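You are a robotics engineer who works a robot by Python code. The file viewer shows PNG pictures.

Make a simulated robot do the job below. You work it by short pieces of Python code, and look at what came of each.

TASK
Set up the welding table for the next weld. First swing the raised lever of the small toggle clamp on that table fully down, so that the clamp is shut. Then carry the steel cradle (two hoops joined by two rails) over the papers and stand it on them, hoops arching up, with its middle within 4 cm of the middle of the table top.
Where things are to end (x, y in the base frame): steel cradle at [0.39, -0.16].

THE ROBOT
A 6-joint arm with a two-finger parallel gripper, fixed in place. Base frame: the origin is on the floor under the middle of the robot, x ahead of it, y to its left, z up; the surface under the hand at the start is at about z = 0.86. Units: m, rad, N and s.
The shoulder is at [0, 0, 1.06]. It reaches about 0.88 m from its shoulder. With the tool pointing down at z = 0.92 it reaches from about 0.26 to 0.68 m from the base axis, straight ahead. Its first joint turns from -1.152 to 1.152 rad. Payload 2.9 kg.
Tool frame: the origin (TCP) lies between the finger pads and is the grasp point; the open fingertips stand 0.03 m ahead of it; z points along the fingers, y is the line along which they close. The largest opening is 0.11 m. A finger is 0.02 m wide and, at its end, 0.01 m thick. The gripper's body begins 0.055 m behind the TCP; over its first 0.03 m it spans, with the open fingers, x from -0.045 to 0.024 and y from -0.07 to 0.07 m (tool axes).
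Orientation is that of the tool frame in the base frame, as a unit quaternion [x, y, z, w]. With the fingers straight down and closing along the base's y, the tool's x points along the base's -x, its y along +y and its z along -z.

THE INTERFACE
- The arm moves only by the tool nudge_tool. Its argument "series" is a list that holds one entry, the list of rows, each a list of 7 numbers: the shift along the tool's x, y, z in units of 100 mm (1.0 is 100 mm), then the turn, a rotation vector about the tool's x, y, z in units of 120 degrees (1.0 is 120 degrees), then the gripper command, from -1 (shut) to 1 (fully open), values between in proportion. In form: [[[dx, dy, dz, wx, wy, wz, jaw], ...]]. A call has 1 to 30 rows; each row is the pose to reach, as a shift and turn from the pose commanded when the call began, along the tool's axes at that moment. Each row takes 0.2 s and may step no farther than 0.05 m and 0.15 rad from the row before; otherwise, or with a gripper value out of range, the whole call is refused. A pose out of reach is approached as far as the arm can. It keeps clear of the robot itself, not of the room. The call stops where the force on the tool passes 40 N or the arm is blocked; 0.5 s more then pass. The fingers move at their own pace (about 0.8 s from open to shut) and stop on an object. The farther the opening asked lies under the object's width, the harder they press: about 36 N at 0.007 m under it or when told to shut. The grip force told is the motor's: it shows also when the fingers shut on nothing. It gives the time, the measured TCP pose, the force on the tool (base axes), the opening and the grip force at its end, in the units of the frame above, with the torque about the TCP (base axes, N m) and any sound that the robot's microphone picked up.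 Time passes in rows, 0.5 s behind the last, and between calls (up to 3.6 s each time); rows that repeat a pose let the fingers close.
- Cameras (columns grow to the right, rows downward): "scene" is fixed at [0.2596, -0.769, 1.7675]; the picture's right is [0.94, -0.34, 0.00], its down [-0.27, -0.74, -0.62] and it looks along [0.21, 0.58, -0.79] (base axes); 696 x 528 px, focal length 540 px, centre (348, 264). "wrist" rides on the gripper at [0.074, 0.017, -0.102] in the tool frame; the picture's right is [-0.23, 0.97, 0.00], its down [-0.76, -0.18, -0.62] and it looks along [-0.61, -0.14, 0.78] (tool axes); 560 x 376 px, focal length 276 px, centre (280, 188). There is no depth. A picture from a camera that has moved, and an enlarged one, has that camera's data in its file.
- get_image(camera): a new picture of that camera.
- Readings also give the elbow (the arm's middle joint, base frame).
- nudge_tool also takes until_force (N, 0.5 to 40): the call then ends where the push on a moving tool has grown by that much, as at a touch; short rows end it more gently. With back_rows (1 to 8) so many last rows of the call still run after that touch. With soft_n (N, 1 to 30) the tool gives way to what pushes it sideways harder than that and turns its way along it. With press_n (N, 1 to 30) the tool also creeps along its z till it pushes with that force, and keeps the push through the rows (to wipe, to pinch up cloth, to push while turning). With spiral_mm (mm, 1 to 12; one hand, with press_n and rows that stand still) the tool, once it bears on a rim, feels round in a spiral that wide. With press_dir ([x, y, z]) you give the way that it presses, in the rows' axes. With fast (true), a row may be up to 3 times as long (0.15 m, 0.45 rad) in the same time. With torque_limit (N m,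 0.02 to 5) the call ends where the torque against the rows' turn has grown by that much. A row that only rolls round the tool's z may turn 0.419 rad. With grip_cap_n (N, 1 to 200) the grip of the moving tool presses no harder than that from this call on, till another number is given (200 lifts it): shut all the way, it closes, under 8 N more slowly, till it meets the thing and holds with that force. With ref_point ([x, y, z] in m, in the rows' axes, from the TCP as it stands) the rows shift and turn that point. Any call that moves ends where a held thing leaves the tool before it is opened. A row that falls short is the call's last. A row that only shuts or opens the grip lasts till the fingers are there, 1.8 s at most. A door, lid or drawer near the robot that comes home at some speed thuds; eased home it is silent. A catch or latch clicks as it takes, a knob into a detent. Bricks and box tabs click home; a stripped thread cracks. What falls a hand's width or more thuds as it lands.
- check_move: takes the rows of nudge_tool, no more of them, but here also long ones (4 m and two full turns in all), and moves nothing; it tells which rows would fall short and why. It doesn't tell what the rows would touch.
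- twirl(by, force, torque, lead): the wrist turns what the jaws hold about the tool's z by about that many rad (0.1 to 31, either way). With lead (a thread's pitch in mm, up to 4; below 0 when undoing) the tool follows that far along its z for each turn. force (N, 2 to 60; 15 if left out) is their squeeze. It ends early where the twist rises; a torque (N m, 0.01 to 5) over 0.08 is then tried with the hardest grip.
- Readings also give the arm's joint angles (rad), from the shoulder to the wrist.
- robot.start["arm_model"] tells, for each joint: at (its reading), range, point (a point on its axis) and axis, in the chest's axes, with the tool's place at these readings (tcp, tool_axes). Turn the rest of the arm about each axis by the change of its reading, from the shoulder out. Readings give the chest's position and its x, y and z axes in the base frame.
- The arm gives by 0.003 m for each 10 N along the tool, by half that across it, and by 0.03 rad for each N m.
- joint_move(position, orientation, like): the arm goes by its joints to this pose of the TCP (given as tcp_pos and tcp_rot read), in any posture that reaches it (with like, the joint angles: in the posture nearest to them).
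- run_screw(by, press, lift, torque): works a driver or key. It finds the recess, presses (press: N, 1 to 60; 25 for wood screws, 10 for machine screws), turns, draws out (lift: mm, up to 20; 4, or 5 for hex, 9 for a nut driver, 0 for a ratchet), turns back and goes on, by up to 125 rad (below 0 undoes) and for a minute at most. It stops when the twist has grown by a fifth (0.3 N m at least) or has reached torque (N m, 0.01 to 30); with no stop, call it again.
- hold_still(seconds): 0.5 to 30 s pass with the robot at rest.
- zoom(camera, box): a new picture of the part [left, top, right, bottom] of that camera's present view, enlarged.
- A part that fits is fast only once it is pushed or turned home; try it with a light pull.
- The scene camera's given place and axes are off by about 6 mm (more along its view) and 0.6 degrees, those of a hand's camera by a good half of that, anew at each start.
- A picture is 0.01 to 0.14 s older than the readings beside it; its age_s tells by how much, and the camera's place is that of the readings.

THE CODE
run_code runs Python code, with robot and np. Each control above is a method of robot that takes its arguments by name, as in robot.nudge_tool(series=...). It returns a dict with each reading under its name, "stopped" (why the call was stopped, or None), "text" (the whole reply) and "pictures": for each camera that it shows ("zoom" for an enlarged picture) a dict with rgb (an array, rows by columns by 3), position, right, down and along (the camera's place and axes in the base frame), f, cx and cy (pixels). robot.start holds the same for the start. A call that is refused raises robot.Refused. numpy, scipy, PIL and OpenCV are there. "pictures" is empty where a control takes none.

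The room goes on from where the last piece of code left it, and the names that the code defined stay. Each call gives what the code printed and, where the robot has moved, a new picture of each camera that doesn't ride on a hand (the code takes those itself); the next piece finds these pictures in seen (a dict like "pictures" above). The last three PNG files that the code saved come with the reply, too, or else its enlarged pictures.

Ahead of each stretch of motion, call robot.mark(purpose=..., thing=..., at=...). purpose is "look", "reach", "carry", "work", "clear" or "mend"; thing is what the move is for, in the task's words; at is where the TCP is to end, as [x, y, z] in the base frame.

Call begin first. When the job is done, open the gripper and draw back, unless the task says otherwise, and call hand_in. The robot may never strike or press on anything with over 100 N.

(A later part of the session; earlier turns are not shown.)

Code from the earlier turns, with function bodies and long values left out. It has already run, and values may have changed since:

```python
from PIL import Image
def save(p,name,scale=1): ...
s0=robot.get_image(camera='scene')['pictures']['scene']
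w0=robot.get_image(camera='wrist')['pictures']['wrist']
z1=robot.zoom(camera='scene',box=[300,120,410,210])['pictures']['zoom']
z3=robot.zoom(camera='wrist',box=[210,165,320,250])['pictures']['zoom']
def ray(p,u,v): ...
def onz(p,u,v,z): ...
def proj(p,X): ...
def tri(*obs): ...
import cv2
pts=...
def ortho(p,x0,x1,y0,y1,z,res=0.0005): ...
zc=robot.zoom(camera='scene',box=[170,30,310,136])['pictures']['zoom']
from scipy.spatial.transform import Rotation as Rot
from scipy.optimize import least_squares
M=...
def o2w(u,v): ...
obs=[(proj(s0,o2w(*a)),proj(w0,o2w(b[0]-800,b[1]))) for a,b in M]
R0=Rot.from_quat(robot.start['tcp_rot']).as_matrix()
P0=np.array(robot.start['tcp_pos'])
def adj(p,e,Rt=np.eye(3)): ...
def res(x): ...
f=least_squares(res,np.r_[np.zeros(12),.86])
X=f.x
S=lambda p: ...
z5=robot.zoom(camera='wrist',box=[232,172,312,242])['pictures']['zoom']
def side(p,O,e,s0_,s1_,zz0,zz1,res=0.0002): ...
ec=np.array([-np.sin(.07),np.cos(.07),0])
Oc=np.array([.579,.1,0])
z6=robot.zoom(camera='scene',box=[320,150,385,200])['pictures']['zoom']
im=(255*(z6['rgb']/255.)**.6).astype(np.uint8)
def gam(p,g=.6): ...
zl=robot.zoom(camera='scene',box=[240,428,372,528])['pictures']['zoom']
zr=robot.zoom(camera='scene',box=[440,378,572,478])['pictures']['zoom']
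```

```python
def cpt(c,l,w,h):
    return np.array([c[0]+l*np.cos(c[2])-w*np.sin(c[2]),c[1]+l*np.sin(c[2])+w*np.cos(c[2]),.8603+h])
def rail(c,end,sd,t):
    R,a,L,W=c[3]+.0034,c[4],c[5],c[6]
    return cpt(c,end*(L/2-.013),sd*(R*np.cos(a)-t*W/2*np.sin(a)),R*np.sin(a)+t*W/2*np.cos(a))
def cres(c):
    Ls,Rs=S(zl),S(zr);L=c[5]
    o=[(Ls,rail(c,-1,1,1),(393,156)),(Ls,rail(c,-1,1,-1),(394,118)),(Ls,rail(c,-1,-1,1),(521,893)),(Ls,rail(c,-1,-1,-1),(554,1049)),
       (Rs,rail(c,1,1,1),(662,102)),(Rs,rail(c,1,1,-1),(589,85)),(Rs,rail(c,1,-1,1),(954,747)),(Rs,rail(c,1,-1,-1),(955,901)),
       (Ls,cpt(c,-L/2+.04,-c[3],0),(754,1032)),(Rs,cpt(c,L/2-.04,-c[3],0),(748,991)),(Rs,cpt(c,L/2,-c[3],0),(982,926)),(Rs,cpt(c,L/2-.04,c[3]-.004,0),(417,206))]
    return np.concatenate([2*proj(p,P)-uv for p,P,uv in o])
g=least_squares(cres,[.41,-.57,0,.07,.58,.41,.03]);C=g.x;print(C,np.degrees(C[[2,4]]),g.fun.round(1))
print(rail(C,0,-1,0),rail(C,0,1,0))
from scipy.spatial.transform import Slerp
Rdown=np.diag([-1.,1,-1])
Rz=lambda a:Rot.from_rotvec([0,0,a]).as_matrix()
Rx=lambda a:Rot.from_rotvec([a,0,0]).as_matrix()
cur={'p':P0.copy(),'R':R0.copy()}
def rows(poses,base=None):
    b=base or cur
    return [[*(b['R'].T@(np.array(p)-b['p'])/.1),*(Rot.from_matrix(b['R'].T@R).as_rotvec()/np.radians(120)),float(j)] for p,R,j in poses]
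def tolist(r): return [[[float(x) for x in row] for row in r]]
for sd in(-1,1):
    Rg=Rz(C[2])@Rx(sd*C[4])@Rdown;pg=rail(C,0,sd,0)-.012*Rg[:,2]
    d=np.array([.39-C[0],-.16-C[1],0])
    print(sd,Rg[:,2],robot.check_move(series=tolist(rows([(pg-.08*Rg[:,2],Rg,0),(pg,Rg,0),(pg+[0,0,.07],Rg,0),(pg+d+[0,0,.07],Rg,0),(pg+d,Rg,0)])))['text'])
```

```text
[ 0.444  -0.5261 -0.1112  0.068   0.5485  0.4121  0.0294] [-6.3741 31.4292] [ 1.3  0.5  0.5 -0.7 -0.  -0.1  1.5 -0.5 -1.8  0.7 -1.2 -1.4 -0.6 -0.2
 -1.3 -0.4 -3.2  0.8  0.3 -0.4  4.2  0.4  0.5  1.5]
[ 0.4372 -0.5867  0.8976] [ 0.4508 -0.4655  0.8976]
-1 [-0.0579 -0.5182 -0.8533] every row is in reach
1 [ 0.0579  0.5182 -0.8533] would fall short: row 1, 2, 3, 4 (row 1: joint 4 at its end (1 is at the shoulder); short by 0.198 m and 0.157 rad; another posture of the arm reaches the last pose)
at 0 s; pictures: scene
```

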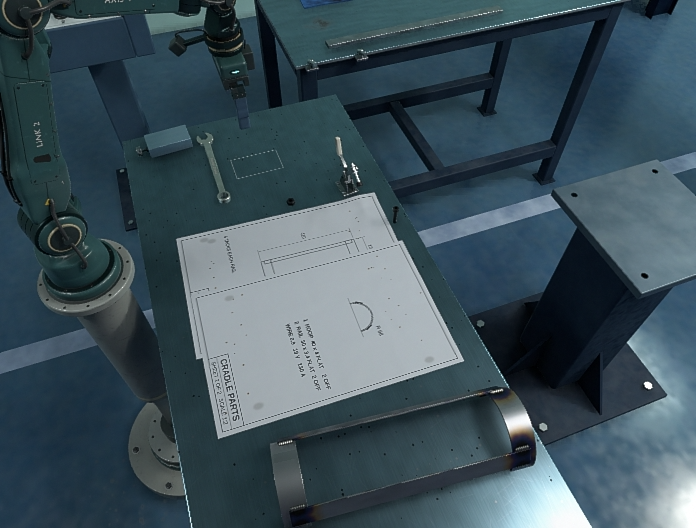

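```python
from math import comb
def bez(Ps,t):
    n=len(Ps)-1;return sum(comb(n,i)*t**i*(1-t)**(n-i)*np.array(P) for i,P in enumerate(Ps))
def path(Ps,R1,j0,j1,n,rot_end=.8):
    ts=np.linspace(0,1,400);Q=np.array([bez(Ps,t) for t in ts]);L=np.r_[0,np.cumsum(np.linalg.norm(np.diff(Q,axis=0),axis=1))]
    sl=Slerp([0,1],Rot.from_matrix([cur['R'],R1]));out=[]
    for i in range(1,n+1):
        u=i/n;u=.25*u+.75*(3*u*u-2*u**3)
        p=np.array([np.interp(u*L[-1],L,Q[:,k]) for k in range(3)]);w=min(1,u/rot_end)
        out.append((p,sl(w).as_matrix(),j0+(j1-j0)*min(1,i/(n*.5))))
    return out
def go(poses,**kw):
    r=robot.nudge_tool(series=tolist(rows(poses)),**kw)
    if r['stopped']:
        cur['p']=np.array(r['tcp_pos']);cur['R']=Rot.from_quat(r['tcp_rot']).as_matrix()
    else: cur['p']=np.array(poses[-1][0]);cur['R']=poses[-1][1]
    print(r['text']);return r
cp=lambda s,z:Oc+ec*s+[0,0,z]
Rc=Rz(.07)@Rdown
pA=cp(.020,.987)
robot.mark(purpose='reach',thing='lever of the toggle clamp',at=pA.tolist())
ps=path([cur['p'],cp(.02,1.11)-[.03,0,0],cp(.02,1.09),pA],Rc,1,-1,12)
print(np.array([p[0] for p in ps]))
r=go(ps)
def wr(r,box=None):
    p=robot.zoom(camera='wrist',box=box)['pictures']['zoom'] if box else robot.get_image(camera='wrist')['pictures']['wrist']
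    return adj(p,X[6:12],Rot.from_quat(r['tcp_rot']).as_matrix())
w1=wr(r);save(gam(w1,.7),'w1.png',2)
z7=robot.zoom(camera='scene',box=[280,100,420,206])['pictures']['zoom'];save(gam(z7,.7),'z7.png',1.5)
```

```text
[[0.3799 0.1586 1.1193]
 [0.3974 0.1546 1.1182]
 [0.4209 0.1493 1.1164]
 [0.4487 0.1433 1.1136]
 [0.4794 0.1368 1.1091]
 [0.5111 0.1304 1.1015]
 [0.5409 0.125  1.088 ]
 [0.5628 0.1215 1.0658]
 [0.5731 0.1203 1.0392]
 [0.5766 0.12   1.0154]
 [0.5775 0.12   0.9974]
 [0.5776 0.12   0.987 ]]
clock: 3.0
tcp_pos: [0.5771, 0.1218, 0.9869]
tcp_rot: [-0.036, 0.999, -0.002, -0.001]
contact_force: [0.2, 0.0, 0.4]
ft_torque: [0.0, 0.0, 0.0]
grip_width: 0.0002
gripper_force: 27.6
joint angles: [-0.209, 0.834, 0.0, 1.147, 0.007, 1.164, 0.133]
elbow: [0.2874, 0.0615, 1.2861]
joints allow a turn about the tool's z of: [2.793, -3.142]
chest position: [-0.0011, -0.0006, 1.0604]
chest axes: [[1.0, 0.0, 0.0], [0.0, 1.0, 0.0], [0.0, 0.0, 1.0]]
at 3 s; pictures: scene, w1.png, z7.png
```

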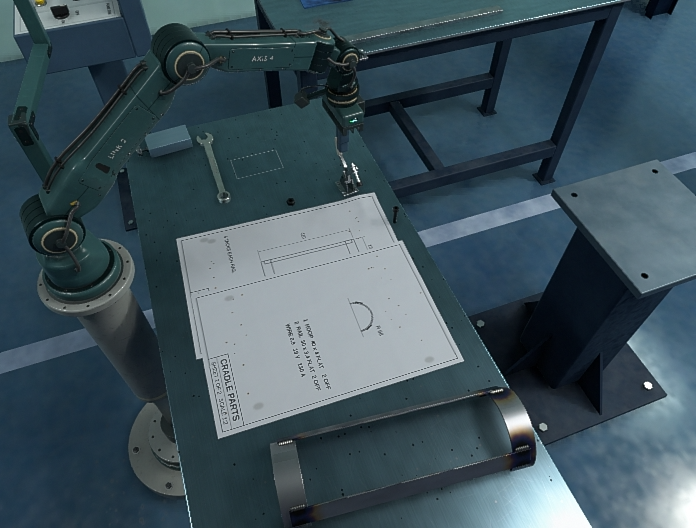

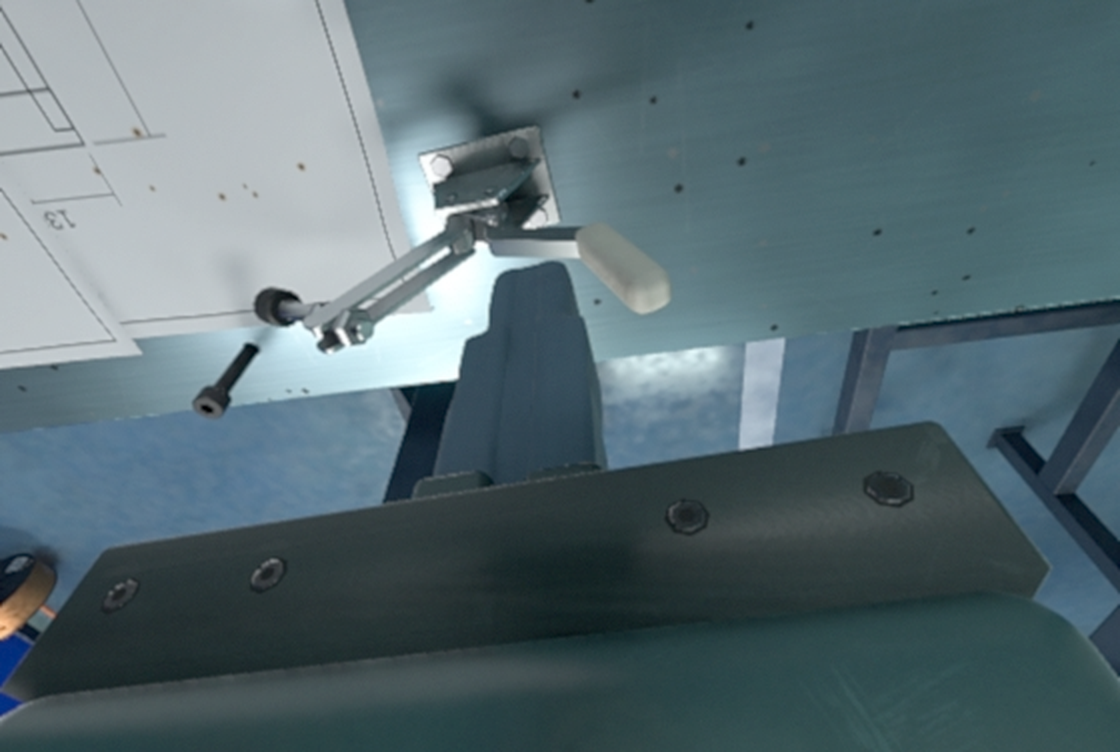

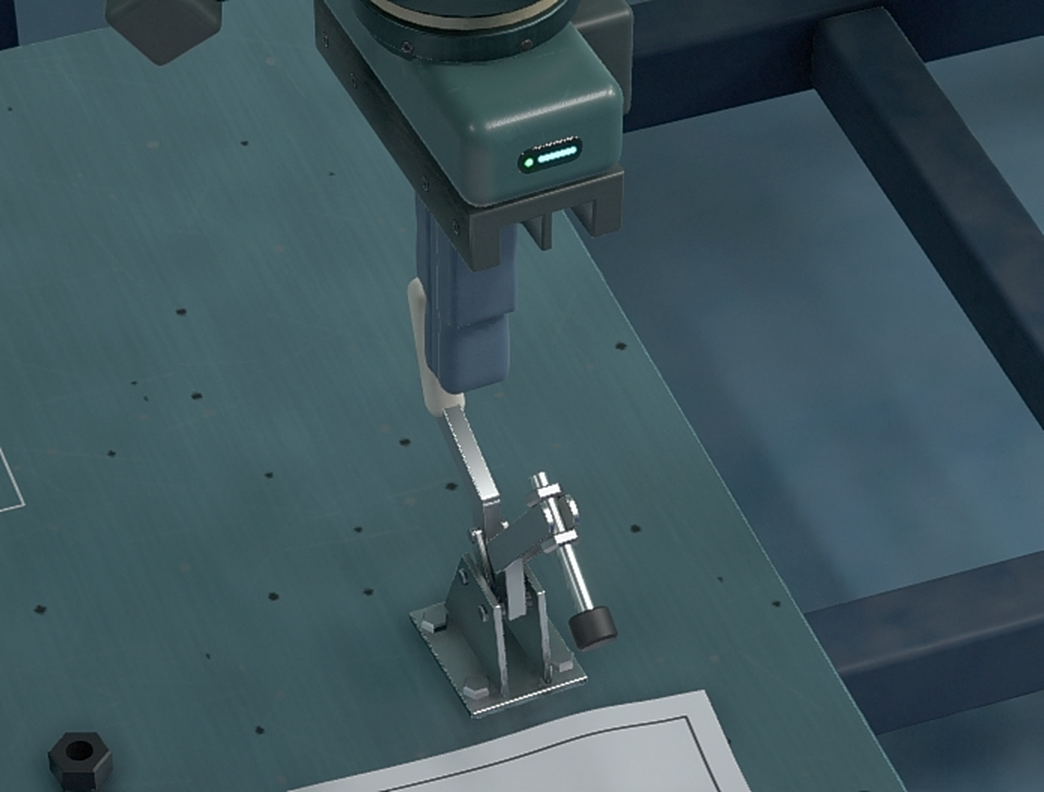

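```python
W3=adj(z3,X[6:12],R0)
for k,uv in {'tip':(652,296),'root':(594,240),'c--':(419,155),'c-+':(539,127),'riv2':(491,190),'riv1':(453,197)}.items():
    a,b=pts[k]
    print(k,*tri((S(z1),a[0]/2,a[1]/2),(W3,b[0]/1.5,b[1]/1.5),(w1,uv[0]/2,uv[1]/2)))
Rt=Rot.from_quat(r['tcp_rot']).as_matrix();Pt=np.array(r['tcp_pos'])
print(1.5*proj(S(z7),Pt+Rt@[0,-.009,.03]),2*proj(w1,Pt+Rt@[.01,0,.03]))
print(onz(S(z7),477/1.5,388/1.5,.957))
```

```text
tip [0.576  0.1485 0.9686] [0.0004, 0.0007, 0.0006]
root [0.5768 0.1351 0.9285] [0.0003, 0.0008, 0.0007]
c-- [0.561  0.0704 0.8622] [0.0006, 0.0001, 0.0006]
c-+ [0.5578 0.1194 0.8616] [0.0002, 0.0004, 0.0004]
riv2 [0.569  0.1007 0.8915] [0.0002, 0.0002, 0.0003]
riv1 [0.5701 0.0857 0.8893] [0.0003, 0.0003, 0.0004]
[474.0435 383.0276] [539.5375 260.8134]
[0.5778 0.1103 0.957 ]
at 3 s; pictures: none, as the robot has not moved
```

```python
arc=lambda a:cp(.001+.075*np.cos(np.radians(a))-.009,.8915+.075*np.sin(np.radians(a))+.03)
ps=[(arc(a),Rc,-1) for a in np.arange(60,-13,-4)]
robot.mark(purpose='work',thing='lever of the toggle clamp',at=ps[-1][0].tolist())
r=go(ps,until_force=15)
w2=wr(r);save(gam(w2,.7),'w1.png',2)
z7=robot.zoom(camera='scene',box=[280,115,420,221])['pictures']['zoom'];save(gam(z7,.7),'z7.png',1.5)
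Image.fromarray(side(w2,Oc,ec,-.12,.12,.85,.98)).save('side.png')
```

```text
clock: 7.5
tcp_pos: [0.5728, 0.1675, 0.9078]
tcp_rot: [-0.037, 0.999, 0.001, 0.0]
contact_force: [-2.9, 1.5, 7.6]
ft_torque: [0.05, 0.02, -0.05]
grip_width: 0.0002
gripper_force: 28.0
joint angles: [-0.283, 0.953, 0.0, 1.173, -0.002, 1.016, 0.211]
elbow: [0.3029, 0.0892, 1.2484]
joints allow a turn about the tool's z of: [2.793, -3.142]
chest position: [-0.0013, -0.0006, 1.0604]
chest axes: [[1.0, 0.0, 0.0002], [0.0, 1.0, 0.0], [-0.0002, 0.0, 1.0]]
at 8 s; pictures: scene, w1.png, z7.png, side.png
```

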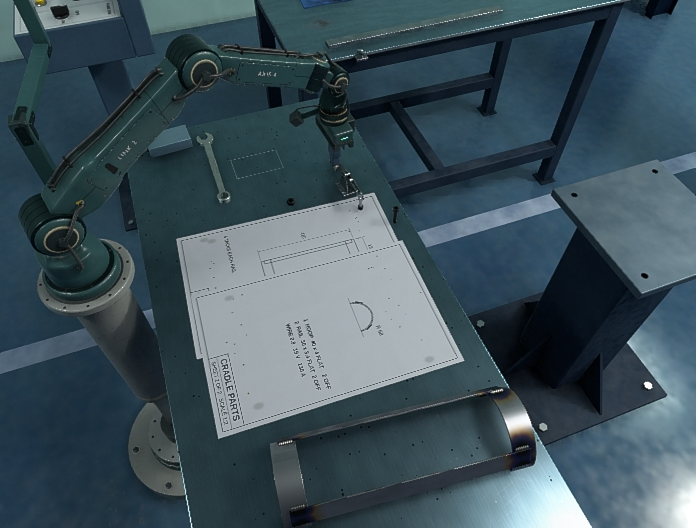

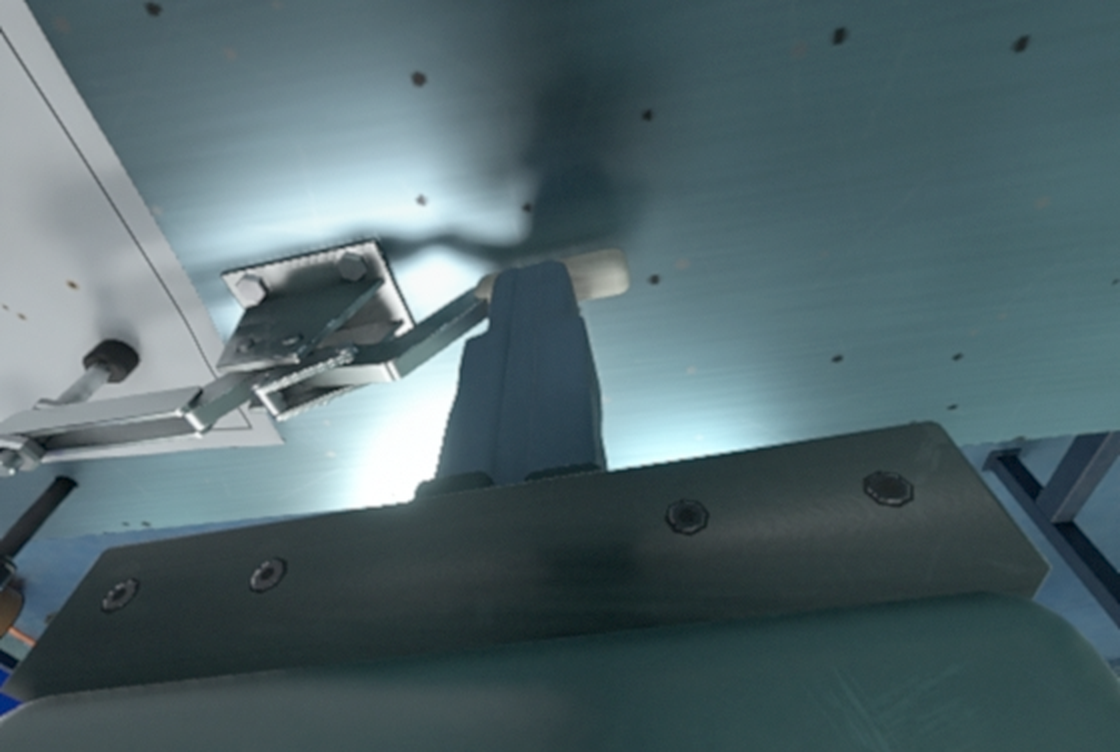

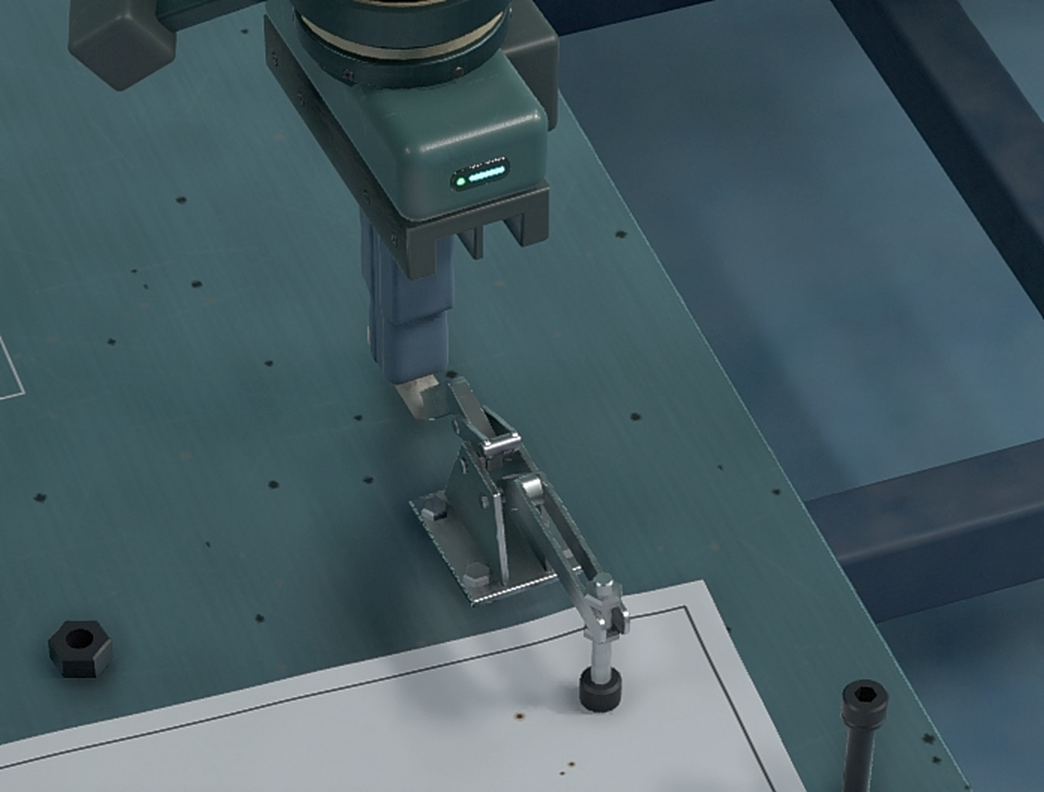

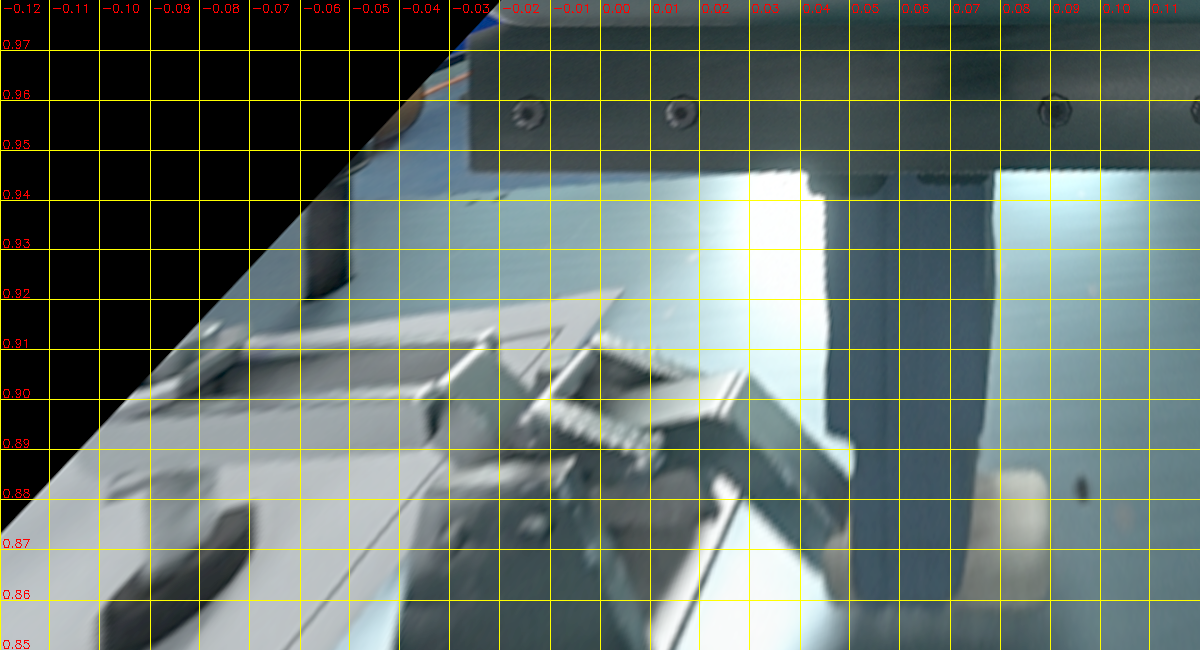

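```python
p=cur['p'].copy()
robot.mark(purpose='work',thing='lever of the toggle clamp',at=(p-[0,0,.004]).tolist())
r=go([(p-[0,0,.002],Rc,-1),(p-[0,0,.004],Rc,-1)],until_force=18)
print(r['stopped'])
w2=wr(r);save(gam(w2,.7),'w1.png',2)
```

```text
clock: 8.2
tcp_pos: [0.5729, 0.1675, 0.9078]
tcp_rot: [-0.037, 0.999, 0.001, -0.001]
contact_force: [-6.9, -1.5, 14.6]
ft_torque: [-0.04, 0.16, 0.0]
grip_width: 0.0002
gripper_force: 27.6
joint angles: [-0.283, 0.955, 0.0, 1.169, 0.0, 1.019, 0.211]
elbow: [0.3061, 0.0897, 1.2488]
joints allow a turn about the tool's z of: [2.793, -3.142]
chest position: [-0.0014, -0.0007, 1.0604]
chest axes: [[1.0, 0.0, 0.0003], [0.0, 1.0, 0.0001], [-0.0003, -0.0001, 1.0]]
None
at 8 s; pictures: scene, w1.png
```

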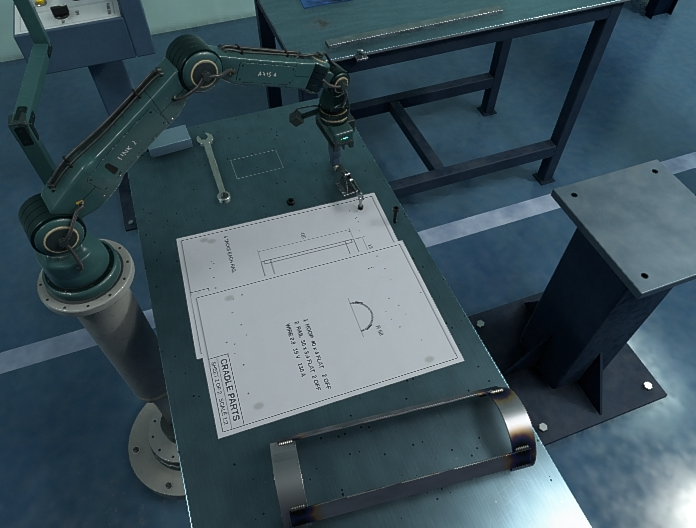

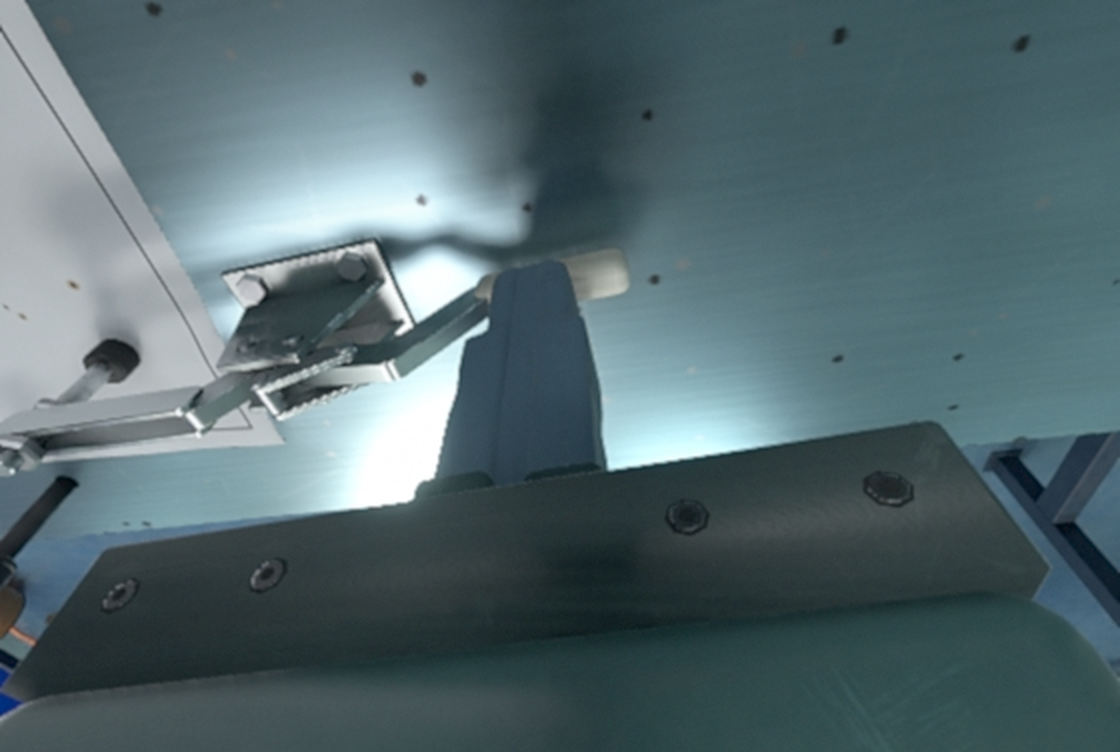

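```python
Rg=Rz(C[2])@Rx(-C[4])@Rdown
railc=rail(C,0,-1,0)+.0017*Rg[:,1]
pg=railc-.009*Rg[:,2];pre=pg-.06*Rg[:,2]
jo=2*.028/.11-1
p=cur['p'].copy()
ps=path([p,p+[0,0,.2],pre-.22*Rg[:,2],pre],Rg,-1,-1,24)
ps=[(a,b,-1 if i<6 else jo) for i,(a,b,c) in enumerate(ps)]
A=np.array([q[0] for q in ps]);print(A,np.linalg.norm(np.diff(A,axis=0),axis=1).max())
ck=robot.check_move(series=tolist(rows(ps)))['text'];print(ck)
if 'every row' in ck:
    robot.mark(purpose='reach',thing='steel cradle',at=pre.tolist())
    r=go(ps)
    w3=wr(r);save(gam(w3,.7),'w1.png',2)
    z7=robot.zoom(camera='scene',box=[300,140,410,224])['pictures']['zoom'];save(gam(z7,.7),'z7.png',1.2)
    z8=robot.zoom(camera='scene',box=[330,390,512,528])['pictures']['zoom'];save(gam(z8,.7),'z8.png',1.5)
```

```text
[[ 0.5743  0.1645  0.9137]
 [ 0.5735  0.1607  0.9311]
 [ 0.5716  0.1513  0.9522]
 [ 0.5683  0.1346  0.9745]
 [ 0.5636  0.1107  0.996 ]
 [ 0.5576  0.0806  1.0153]
 [ 0.5507  0.0455  1.032 ]
 [ 0.543   0.0064  1.0461]
 [ 0.5347 -0.0357  1.0574]
 [ 0.5261 -0.0801  1.0661]
 [ 0.5172 -0.126   1.0721]
 [ 0.5082 -0.1727  1.0755]
 [ 0.4993 -0.2195  1.0762]
 [ 0.4905 -0.2657  1.0744]
 [ 0.4821 -0.3108  1.0699]
 [ 0.4741 -0.3539  1.0628]
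 [ 0.4667 -0.3944  1.0532]
 [ 0.4601 -0.4314  1.0412]
 [ 0.4544 -0.4643  1.0271]
 [ 0.4497 -0.4924  1.0114]
 [ 0.4462 -0.5149  0.995 ]
 [ 0.4437 -0.5316  0.9791]
 [ 0.4422 -0.5429  0.9654]
 [ 0.4414 -0.5495  0.9555]] 0.04766696517095109
every row is in reach
clock: 13.4
tcp_pos: [0.441, -0.5487, 0.9546]
tcp_rot: [0.052, 0.961, -0.27, -0.016]
contact_force: [-0.5, 0.5, -0.7]
ft_torque: [-0.02, -0.02, -0.04]
grip_width: 0.0279
gripper_force: 0.1
joint angles: [0.719, 1.101, 0.0, 0.813, 0.646, 0.777, -1.173]
elbow: [0.2581, -0.2234, 1.2006]
joints allow a turn about the tool's z of: [4.189, -1.745]
chest position: [-0.0011, -0.0006, 1.0604]
chest axes: [[1.0, 0.0, 0.0], [0.0, 1.0, 0.0], [0.0, 0.0, 1.0]]
at 13 s; pictures: scene, w1.png, z7.png, z8.png
```

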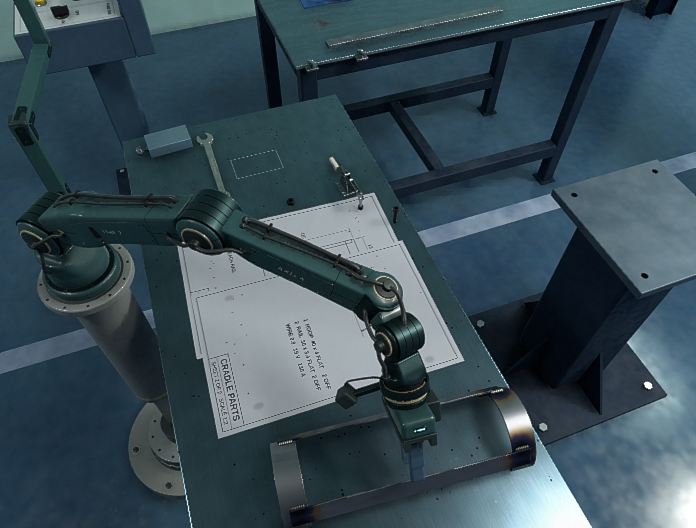

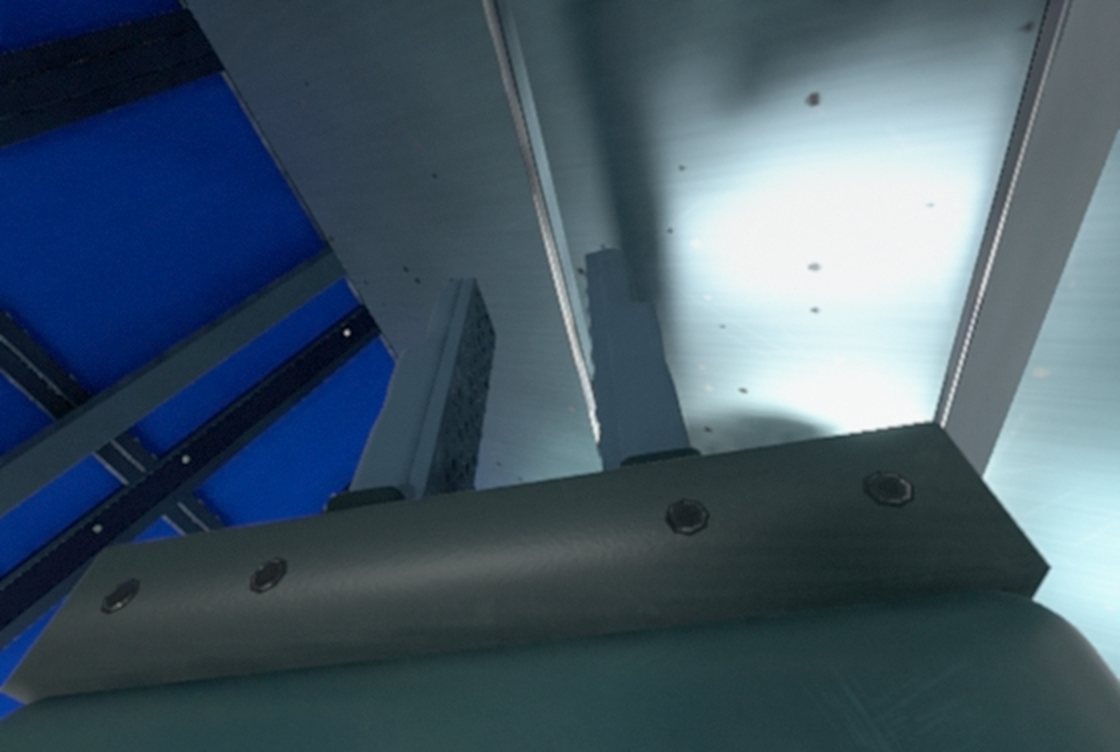

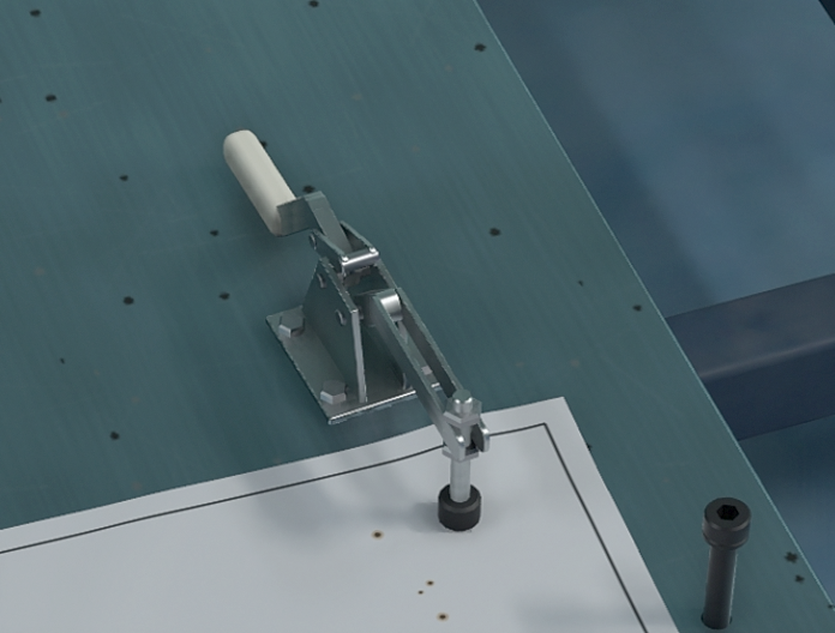

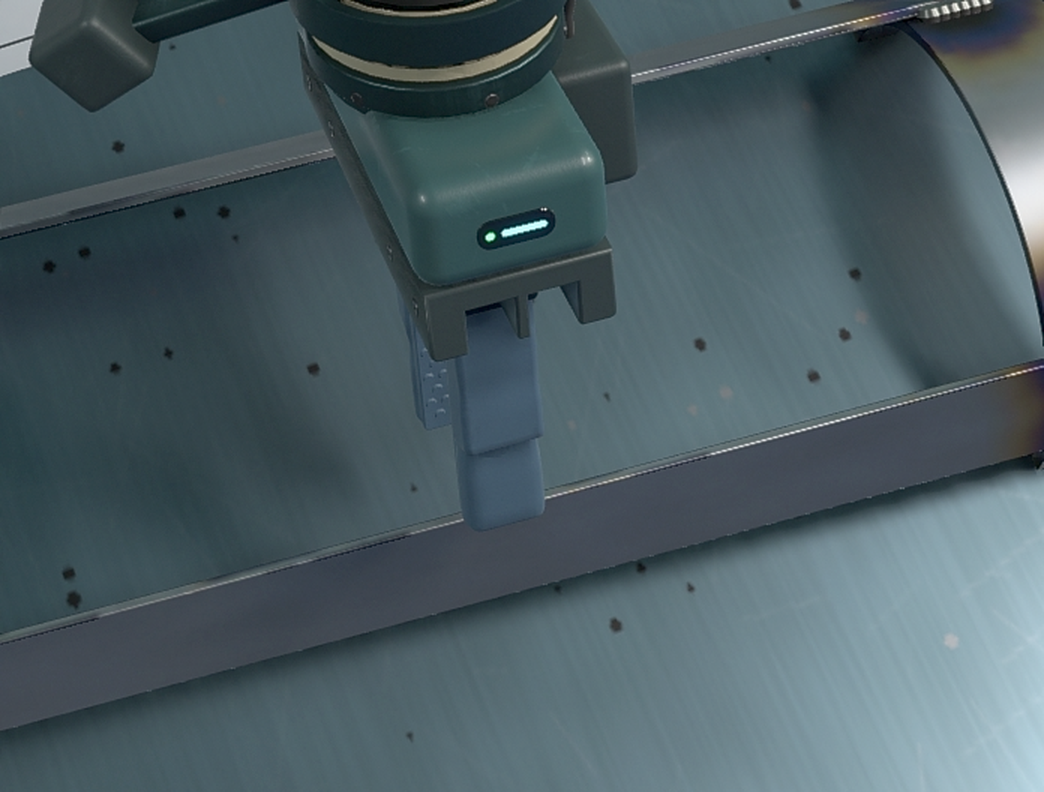

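```python
def overlay(p,c,sc,name,extra=()):
    im=cv2.resize(gam(p,.7)['rgb'],None,fx=sc,fy=sc,interpolation=cv2.INTER_CUBIC)
    for sd in(-1,1):
        for t in(-1,1):
            for e in np.linspace(-1,1,41):
                P=rail(c,e,sd,t)
                if (P-p['position'])@p['along']>.02: cv2.circle(im,tuple(int(v) for v in proj(p,P)*sc),2,(255,0,0) if t>0 else (0,255,0),-1)
    for P in extra: cv2.circle(im,tuple(int(v) for v in proj(p,P)*sc),3,(255,255,0),-1)
    Image.fromarray(im).save(name)
Rt=Rot.from_quat(r['tcp_rot']).as_matrix();Pt=np.array(r['tcp_pos'])
ex=[Pt+Rt@[a*.01,b*.014,.03] for a in(-1,1) for b in(-1,1)]
overlay(w3,C,2,'ov.png',ex);overlay(S(z8),C,1.5,'ov2.png',ex+[Pt+Rt@[0,-.023,.03]])
```

```text
at 13 s; pictures: ov.png, ov2.png
```

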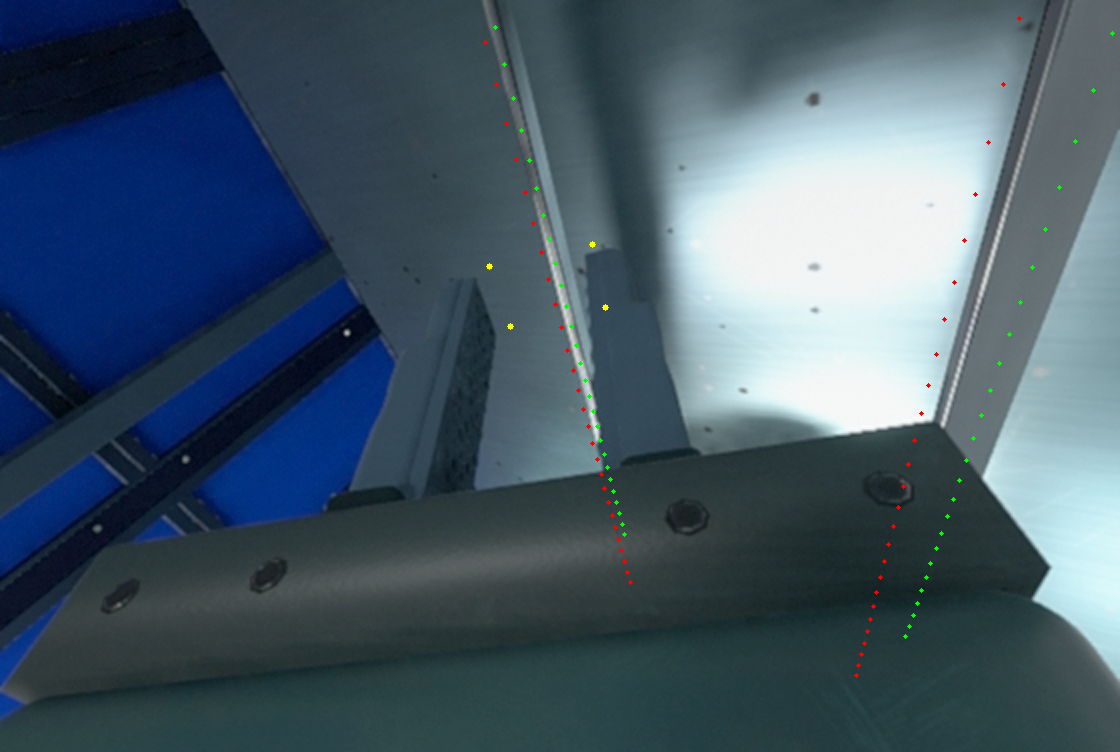

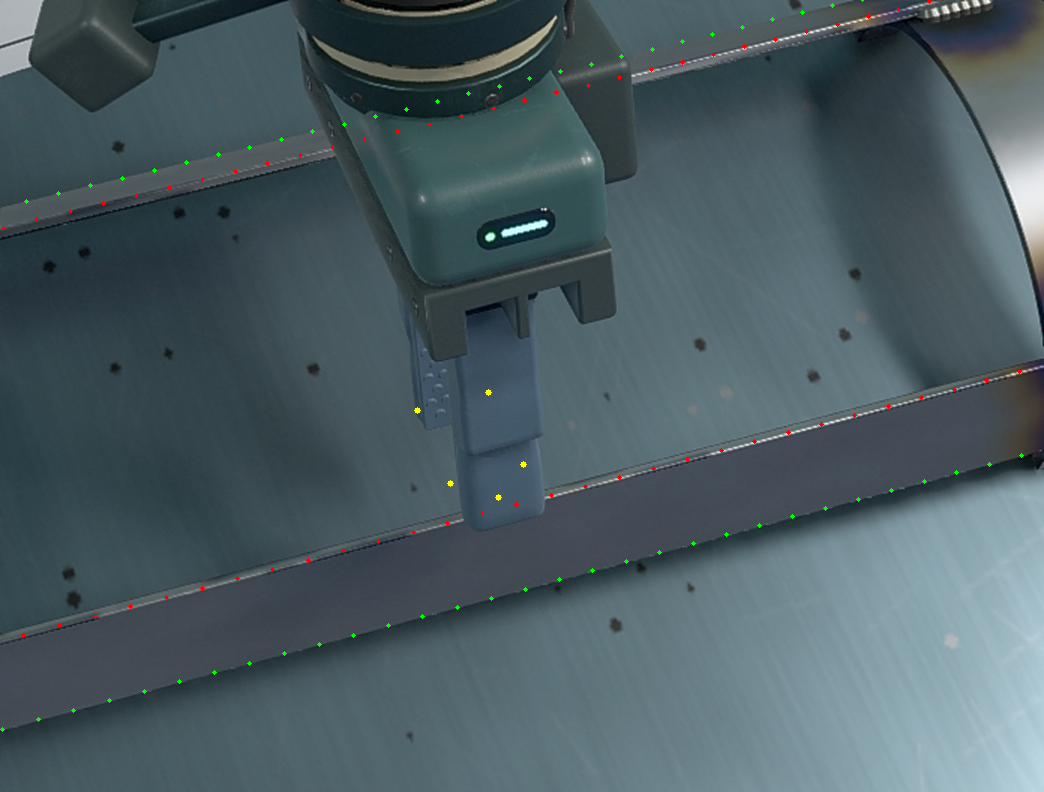

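```python
w3raw=robot.get_image(camera='wrist')['pictures']['wrist']
R3,P3=Rt.copy(),Pt.copy()
Pa=np.array([0.5771,0.1218,0.9869]);Ra=Rot.from_quat([-0.036,0.999,-0.002,-0.001]).as_matrix()
def ldist(p,A,B,uv,sc):
    a,b=proj(p,A)*sc,proj(p,B)*sc;d=(b-a)/np.linalg.norm(b-a);e=np.array(uv)-a
    return d[0]*e[1]-d[1]*e[0]
def res2(x):
    Sx=lambda p:adj(p,x[:6]);W=adj(w0,x[6:12],R0);z=x[12];c=x[13:20];dz=np.array([0,0,z-.8603]);r=[];ex,ez=x[20:22]
    for a,b in obs: r+=list((proj(W,onz(Sx(s0),*a,z))-b)/0.5)
    r+=list((2*proj(Sx(zc),P0+R0@[0,-.064-ex,.029+ez])-[755,983])/6)
    r+=list((1.5*proj(Sx(z8),P3+R3@[0,-.023-ex,.029+ez])-[509,524])/5)
    Ls,Rs=Sx(zl),Sx(zr);L=c[5]
    o=[(Ls,rail(c,-1,1,1),(393,156)),(Ls,rail(c,-1,1,-1),(394,118)),(Ls,rail(c,-1,-1,1),(521,893)),(Ls,rail(c,-1,-1,-1),(554,1049)),
       (Rs,rail(c,1,1,1),(662,102)),(Rs,rail(c,1,1,-1),(589,85)),(Rs,rail(c,1,-1,1),(954,747)),(Rs,rail(c,1,-1,-1),(955,901)),
       (Ls,cpt(c,-L/2+.04,-c[3],0),(754,1032)),(Rs,cpt(c,L/2-.04,-c[3],0),(748,991)),(Rs,cpt(c,L/2,-c[3],0),(982,926)),(Rs,cpt(c,L/2-.04,c[3]-.004,0),(417,206))]
    for p,P,uv in o:r+=list((2*proj(p,P+dz)-uv)/2)
    W3_=adj(w3raw,x[6:12],R3)
    for sd,t,uvs in[(-1,1,[(483,0),(594,440)]),(1,1,[(1063,0),(944,425)]),(1,-1,[(1119,132),(985,470)])]:
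        for uv in uvs:r.append(ldist(W3_,rail(c,-.2,sd,t)+dz,rail(c,.2,sd,t)+dz,uv,2)/3)
    for W_,P_,R_,q,uv in[(W3_,P3,R3,[.009,-.014-ex,.03+ez],(475,279)),(W3_,P3,R3,[-.009,-.014-ex,.03+ez],(496,331)),(W3_,P3,R3,[.009,.014+ex,.03+ez],(586,255)),
        (W,P0,R0,[.009,-.055-ex,.03+ez],(333,308)),(W,P0,R0,[-.009,-.055-ex,.03+ez],(362,357)),(W,P0,R0,[.009,.055+ex,.03+ez],(750,222)),(W,P0,R0,[-.009,.055+ex,.03+ez],(748,280))]:
        r+=list((2*proj(W_,P_+R_@q)-uv)/3)
    r+=list(x[:3]/.005)+list(x[3:6]/.008)+list(x[6:9]/.003)+list(x[9:12]/.005)+[(z-.86)/.004,ex/.001,ez/.001,(c[5]-.41)/.001]
    return np.array(r)
f2=least_squares(res2,np.r_[X,C,0,0]);Y=f2.x;print(Y,f2.cost);print(f2.fun[54:].round(1))
C2=Y[13:20];dz=np.array([0,0,Y[12]-.8603])
Rg2=Rz(C2[2])@Rx(-C2[4])@Rdown
rc2=rail(C2,0,-1,0)+dz+.0017*Rg2[:,1]
print(rc2,R3.T@(rc2-P3),np.degrees(Rot.from_matrix(R3.T@Rg2).as_rotvec()))
```

```text
[ 0.      0.0078 -0.0058 -0.012   0.0029 -0.0061  0.0002  0.0042 -0.0011
 -0.0035 -0.0048 -0.0032  0.8607  0.4442 -0.5205 -0.1111  0.0678  0.5497
  0.4106  0.0293  0.0015 -0.0002] 25.488659469440133
[-0.1  0.1 -0.  -0.5  0.6  0.4  0.1 -0.6 -0.  -0.2  0.7 -0.1 -0.6  0.4
 -0.6 -0.9 -0.2 -0.2 -0.6 -0.1 -1.3  0.4 -0.3 -0.   2.2  0.2 -0.   0.8
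 -0.   1.1  0.9 -0.3 -1.2  0.2  0.7 -1.6  0.3 -0.8  1.6 -1.7 -0.3  0.6
 -0.4  1.  -1.4  0.6 -0.4  1.8  0.   1.6 -1.2 -1.5  0.4 -0.8  0.1  1.4
 -0.4 -0.7 -1.  -0.6  0.2  1.5 -0.2  0.6]
[ 0.4377 -0.5793  0.897 ] [-0.0002  0.0037  0.0652] [ 0.0984 -0.0626  0.1912]
at 13 s; pictures: none, as the robot has not moved
```

```python
X=Y[:13].copy()
off=cur['p']-P3
pg=rc2-.008*Rg[:,2]+off
p=cur['p'].copy();j2=2*.022/.11-1
ps=path([p,pg-.03*Rg[:,2],pg],Rg,jo,j2,6)
robot.mark(purpose='reach',thing='steel cradle',at=pg.tolist())
r=go(ps+[(pg,Rg,-1)])
w4=wr(r);save(gam(w4,.7),'w1.png',2)
z9=robot.zoom(camera='scene',box=[250,340,560,528])['pictures']['zoom'];overlay(S(z9),C2,2,'z8.png')
```

```text
clock: 15.7
tcp_pos: [0.4373, -0.5751, 0.9039]
tcp_rot: [0.053, 0.962, -0.268, -0.015]
contact_force: [1.0, -0.3, -0.3]
ft_torque: [0.22, -0.05, -0.05]
grip_width: 0.0032
gripper_force: 36.1
joint angles: [0.754, 1.25, 0.0, 0.66, 0.623, 0.782, -1.189]
elbow: [0.2612, -0.2417, 1.1483]
joints allow a turn about the tool's z of: [4.189, -1.745]
chest position: [-0.0011, -0.0006, 1.0604]
chest axes: [[1.0, 0.0, 0.0], [0.0, 1.0, 0.0], [0.0, 0.0, 1.0]]
at 16 s; pictures: scene, w1.png, z8.png
```

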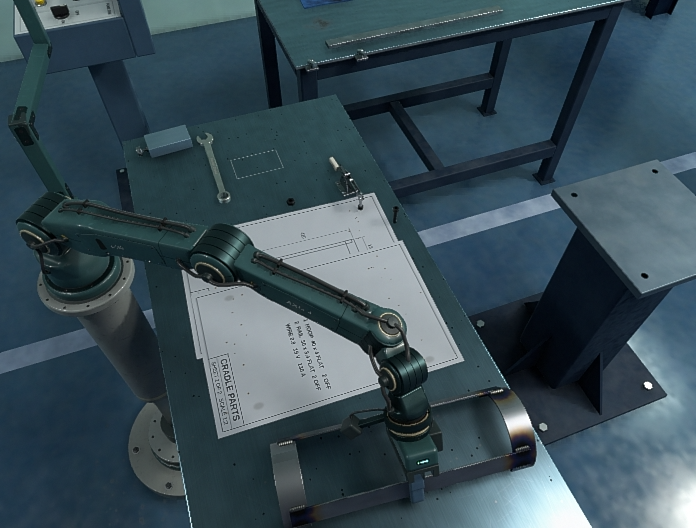

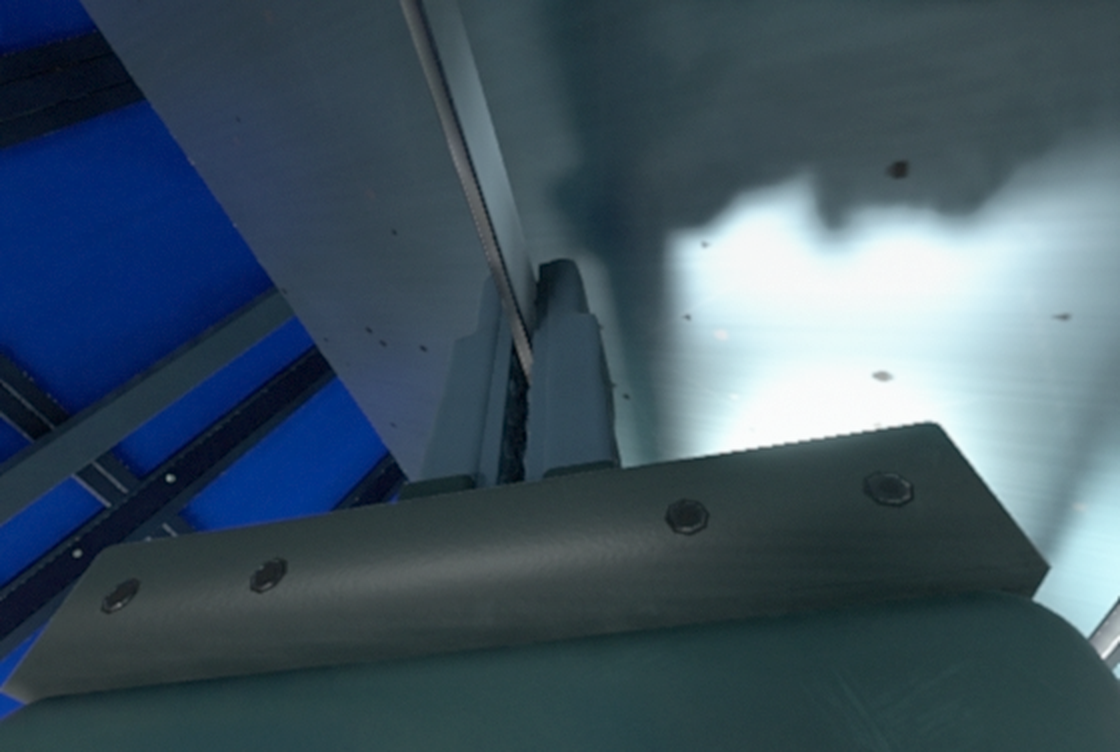

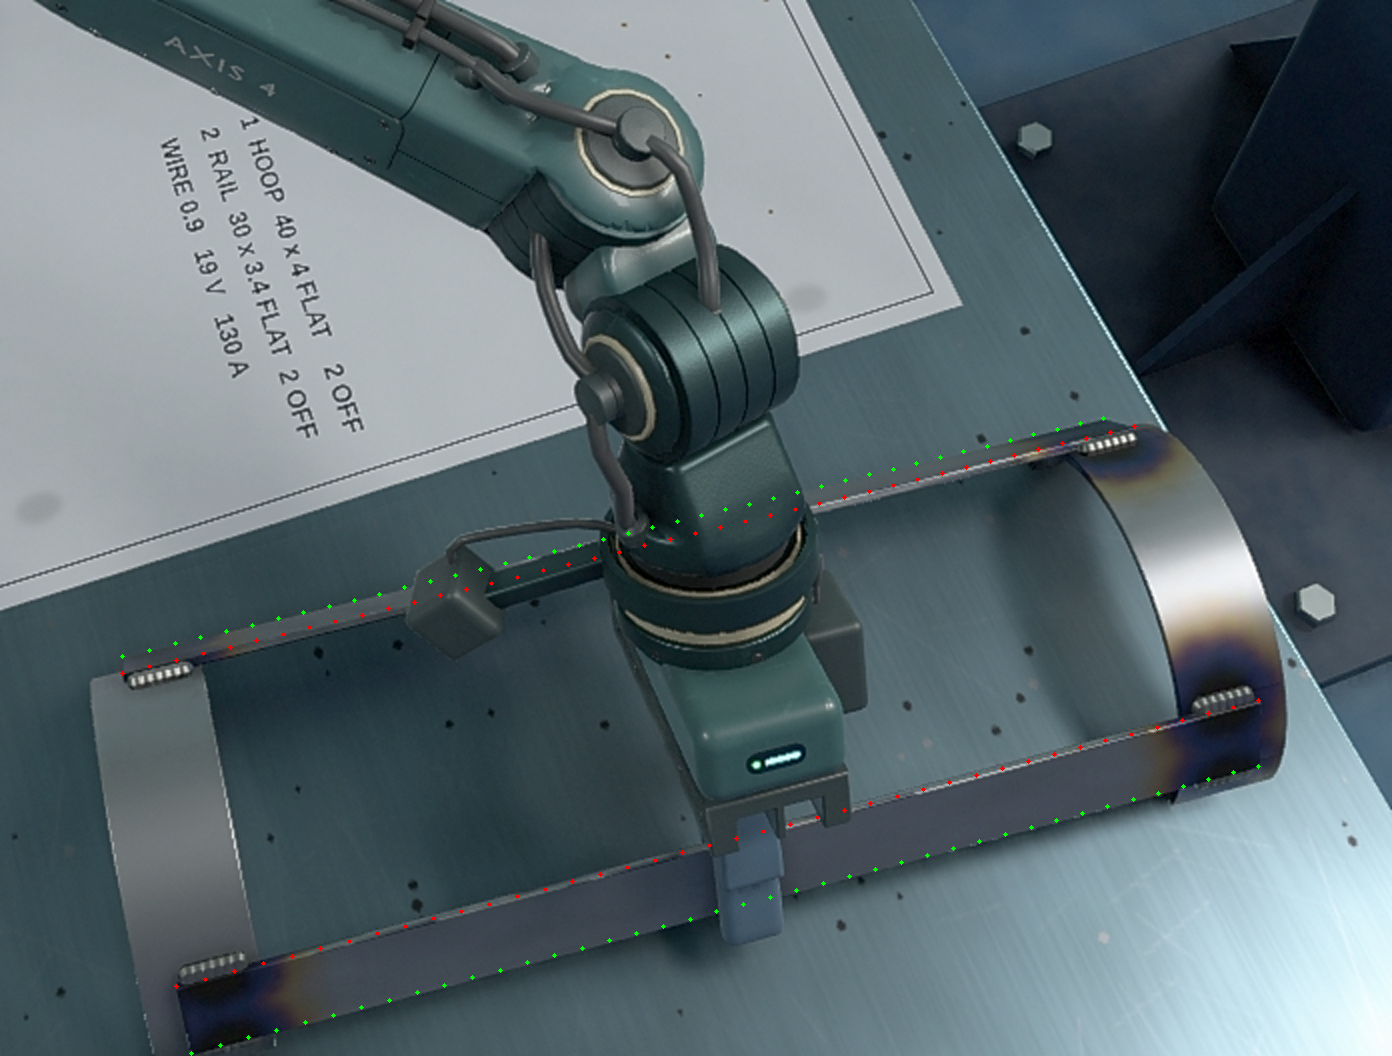

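```python
Pg=np.array(r['tcp_pos']);Rgm=Rot.from_quat(r['tcp_rot']).as_matrix()
p=cur['p'].copy();up=p+[0,.008,.055]
robot.mark(purpose='carry',thing='steel cradle',at=up.tolist())
r=go(path([p,p+[0,0,.035],up],Rg,-1,-1,7))
w5=wr(r);save(gam(w5,.7),'w1.png',2)
def held(p,r):
    Rn=Rot.from_quat(r['tcp_rot']).as_matrix();Pn=np.array(r['tcp_pos']);D=Rgm@Rn.T
    q=dict(p);q['position']=Pg+D@(p['position']-Pn)
    for k in('right','down','along'):q[k]=D@p[k]
    return q
z9=robot.zoom(camera='scene',box=[250,330,570,528])['pictures']['zoom'];overlay(held(S(z9),r),C2,2,'z8.png')
```

```text
clock: 18.3
tcp_pos: [0.438, -0.5662, 0.9589]
tcp_rot: [0.051, 0.961, -0.271, -0.016]
contact_force: [0.8, -0.9, -12.1]
ft_torque: [-0.63, 0.05, 0.04]
grip_width: 0.0032
gripper_force: 36.2
joint angles: [0.738, 1.157, 0.0, 0.677, 0.682, 0.838, -1.253]
elbow: [0.2569, -0.2329, 1.1835]
joints allow a turn about the tool's z of: [4.189, -1.745]
chest position: [-0.001, -0.0007, 1.0604]
chest axes: [[1.0, 0.0, -0.0001], [0.0, 1.0, 0.0001], [0.0001, -0.0001, 1.0]]
at 18 s; pictures: scene, w1.png, z8.png
```

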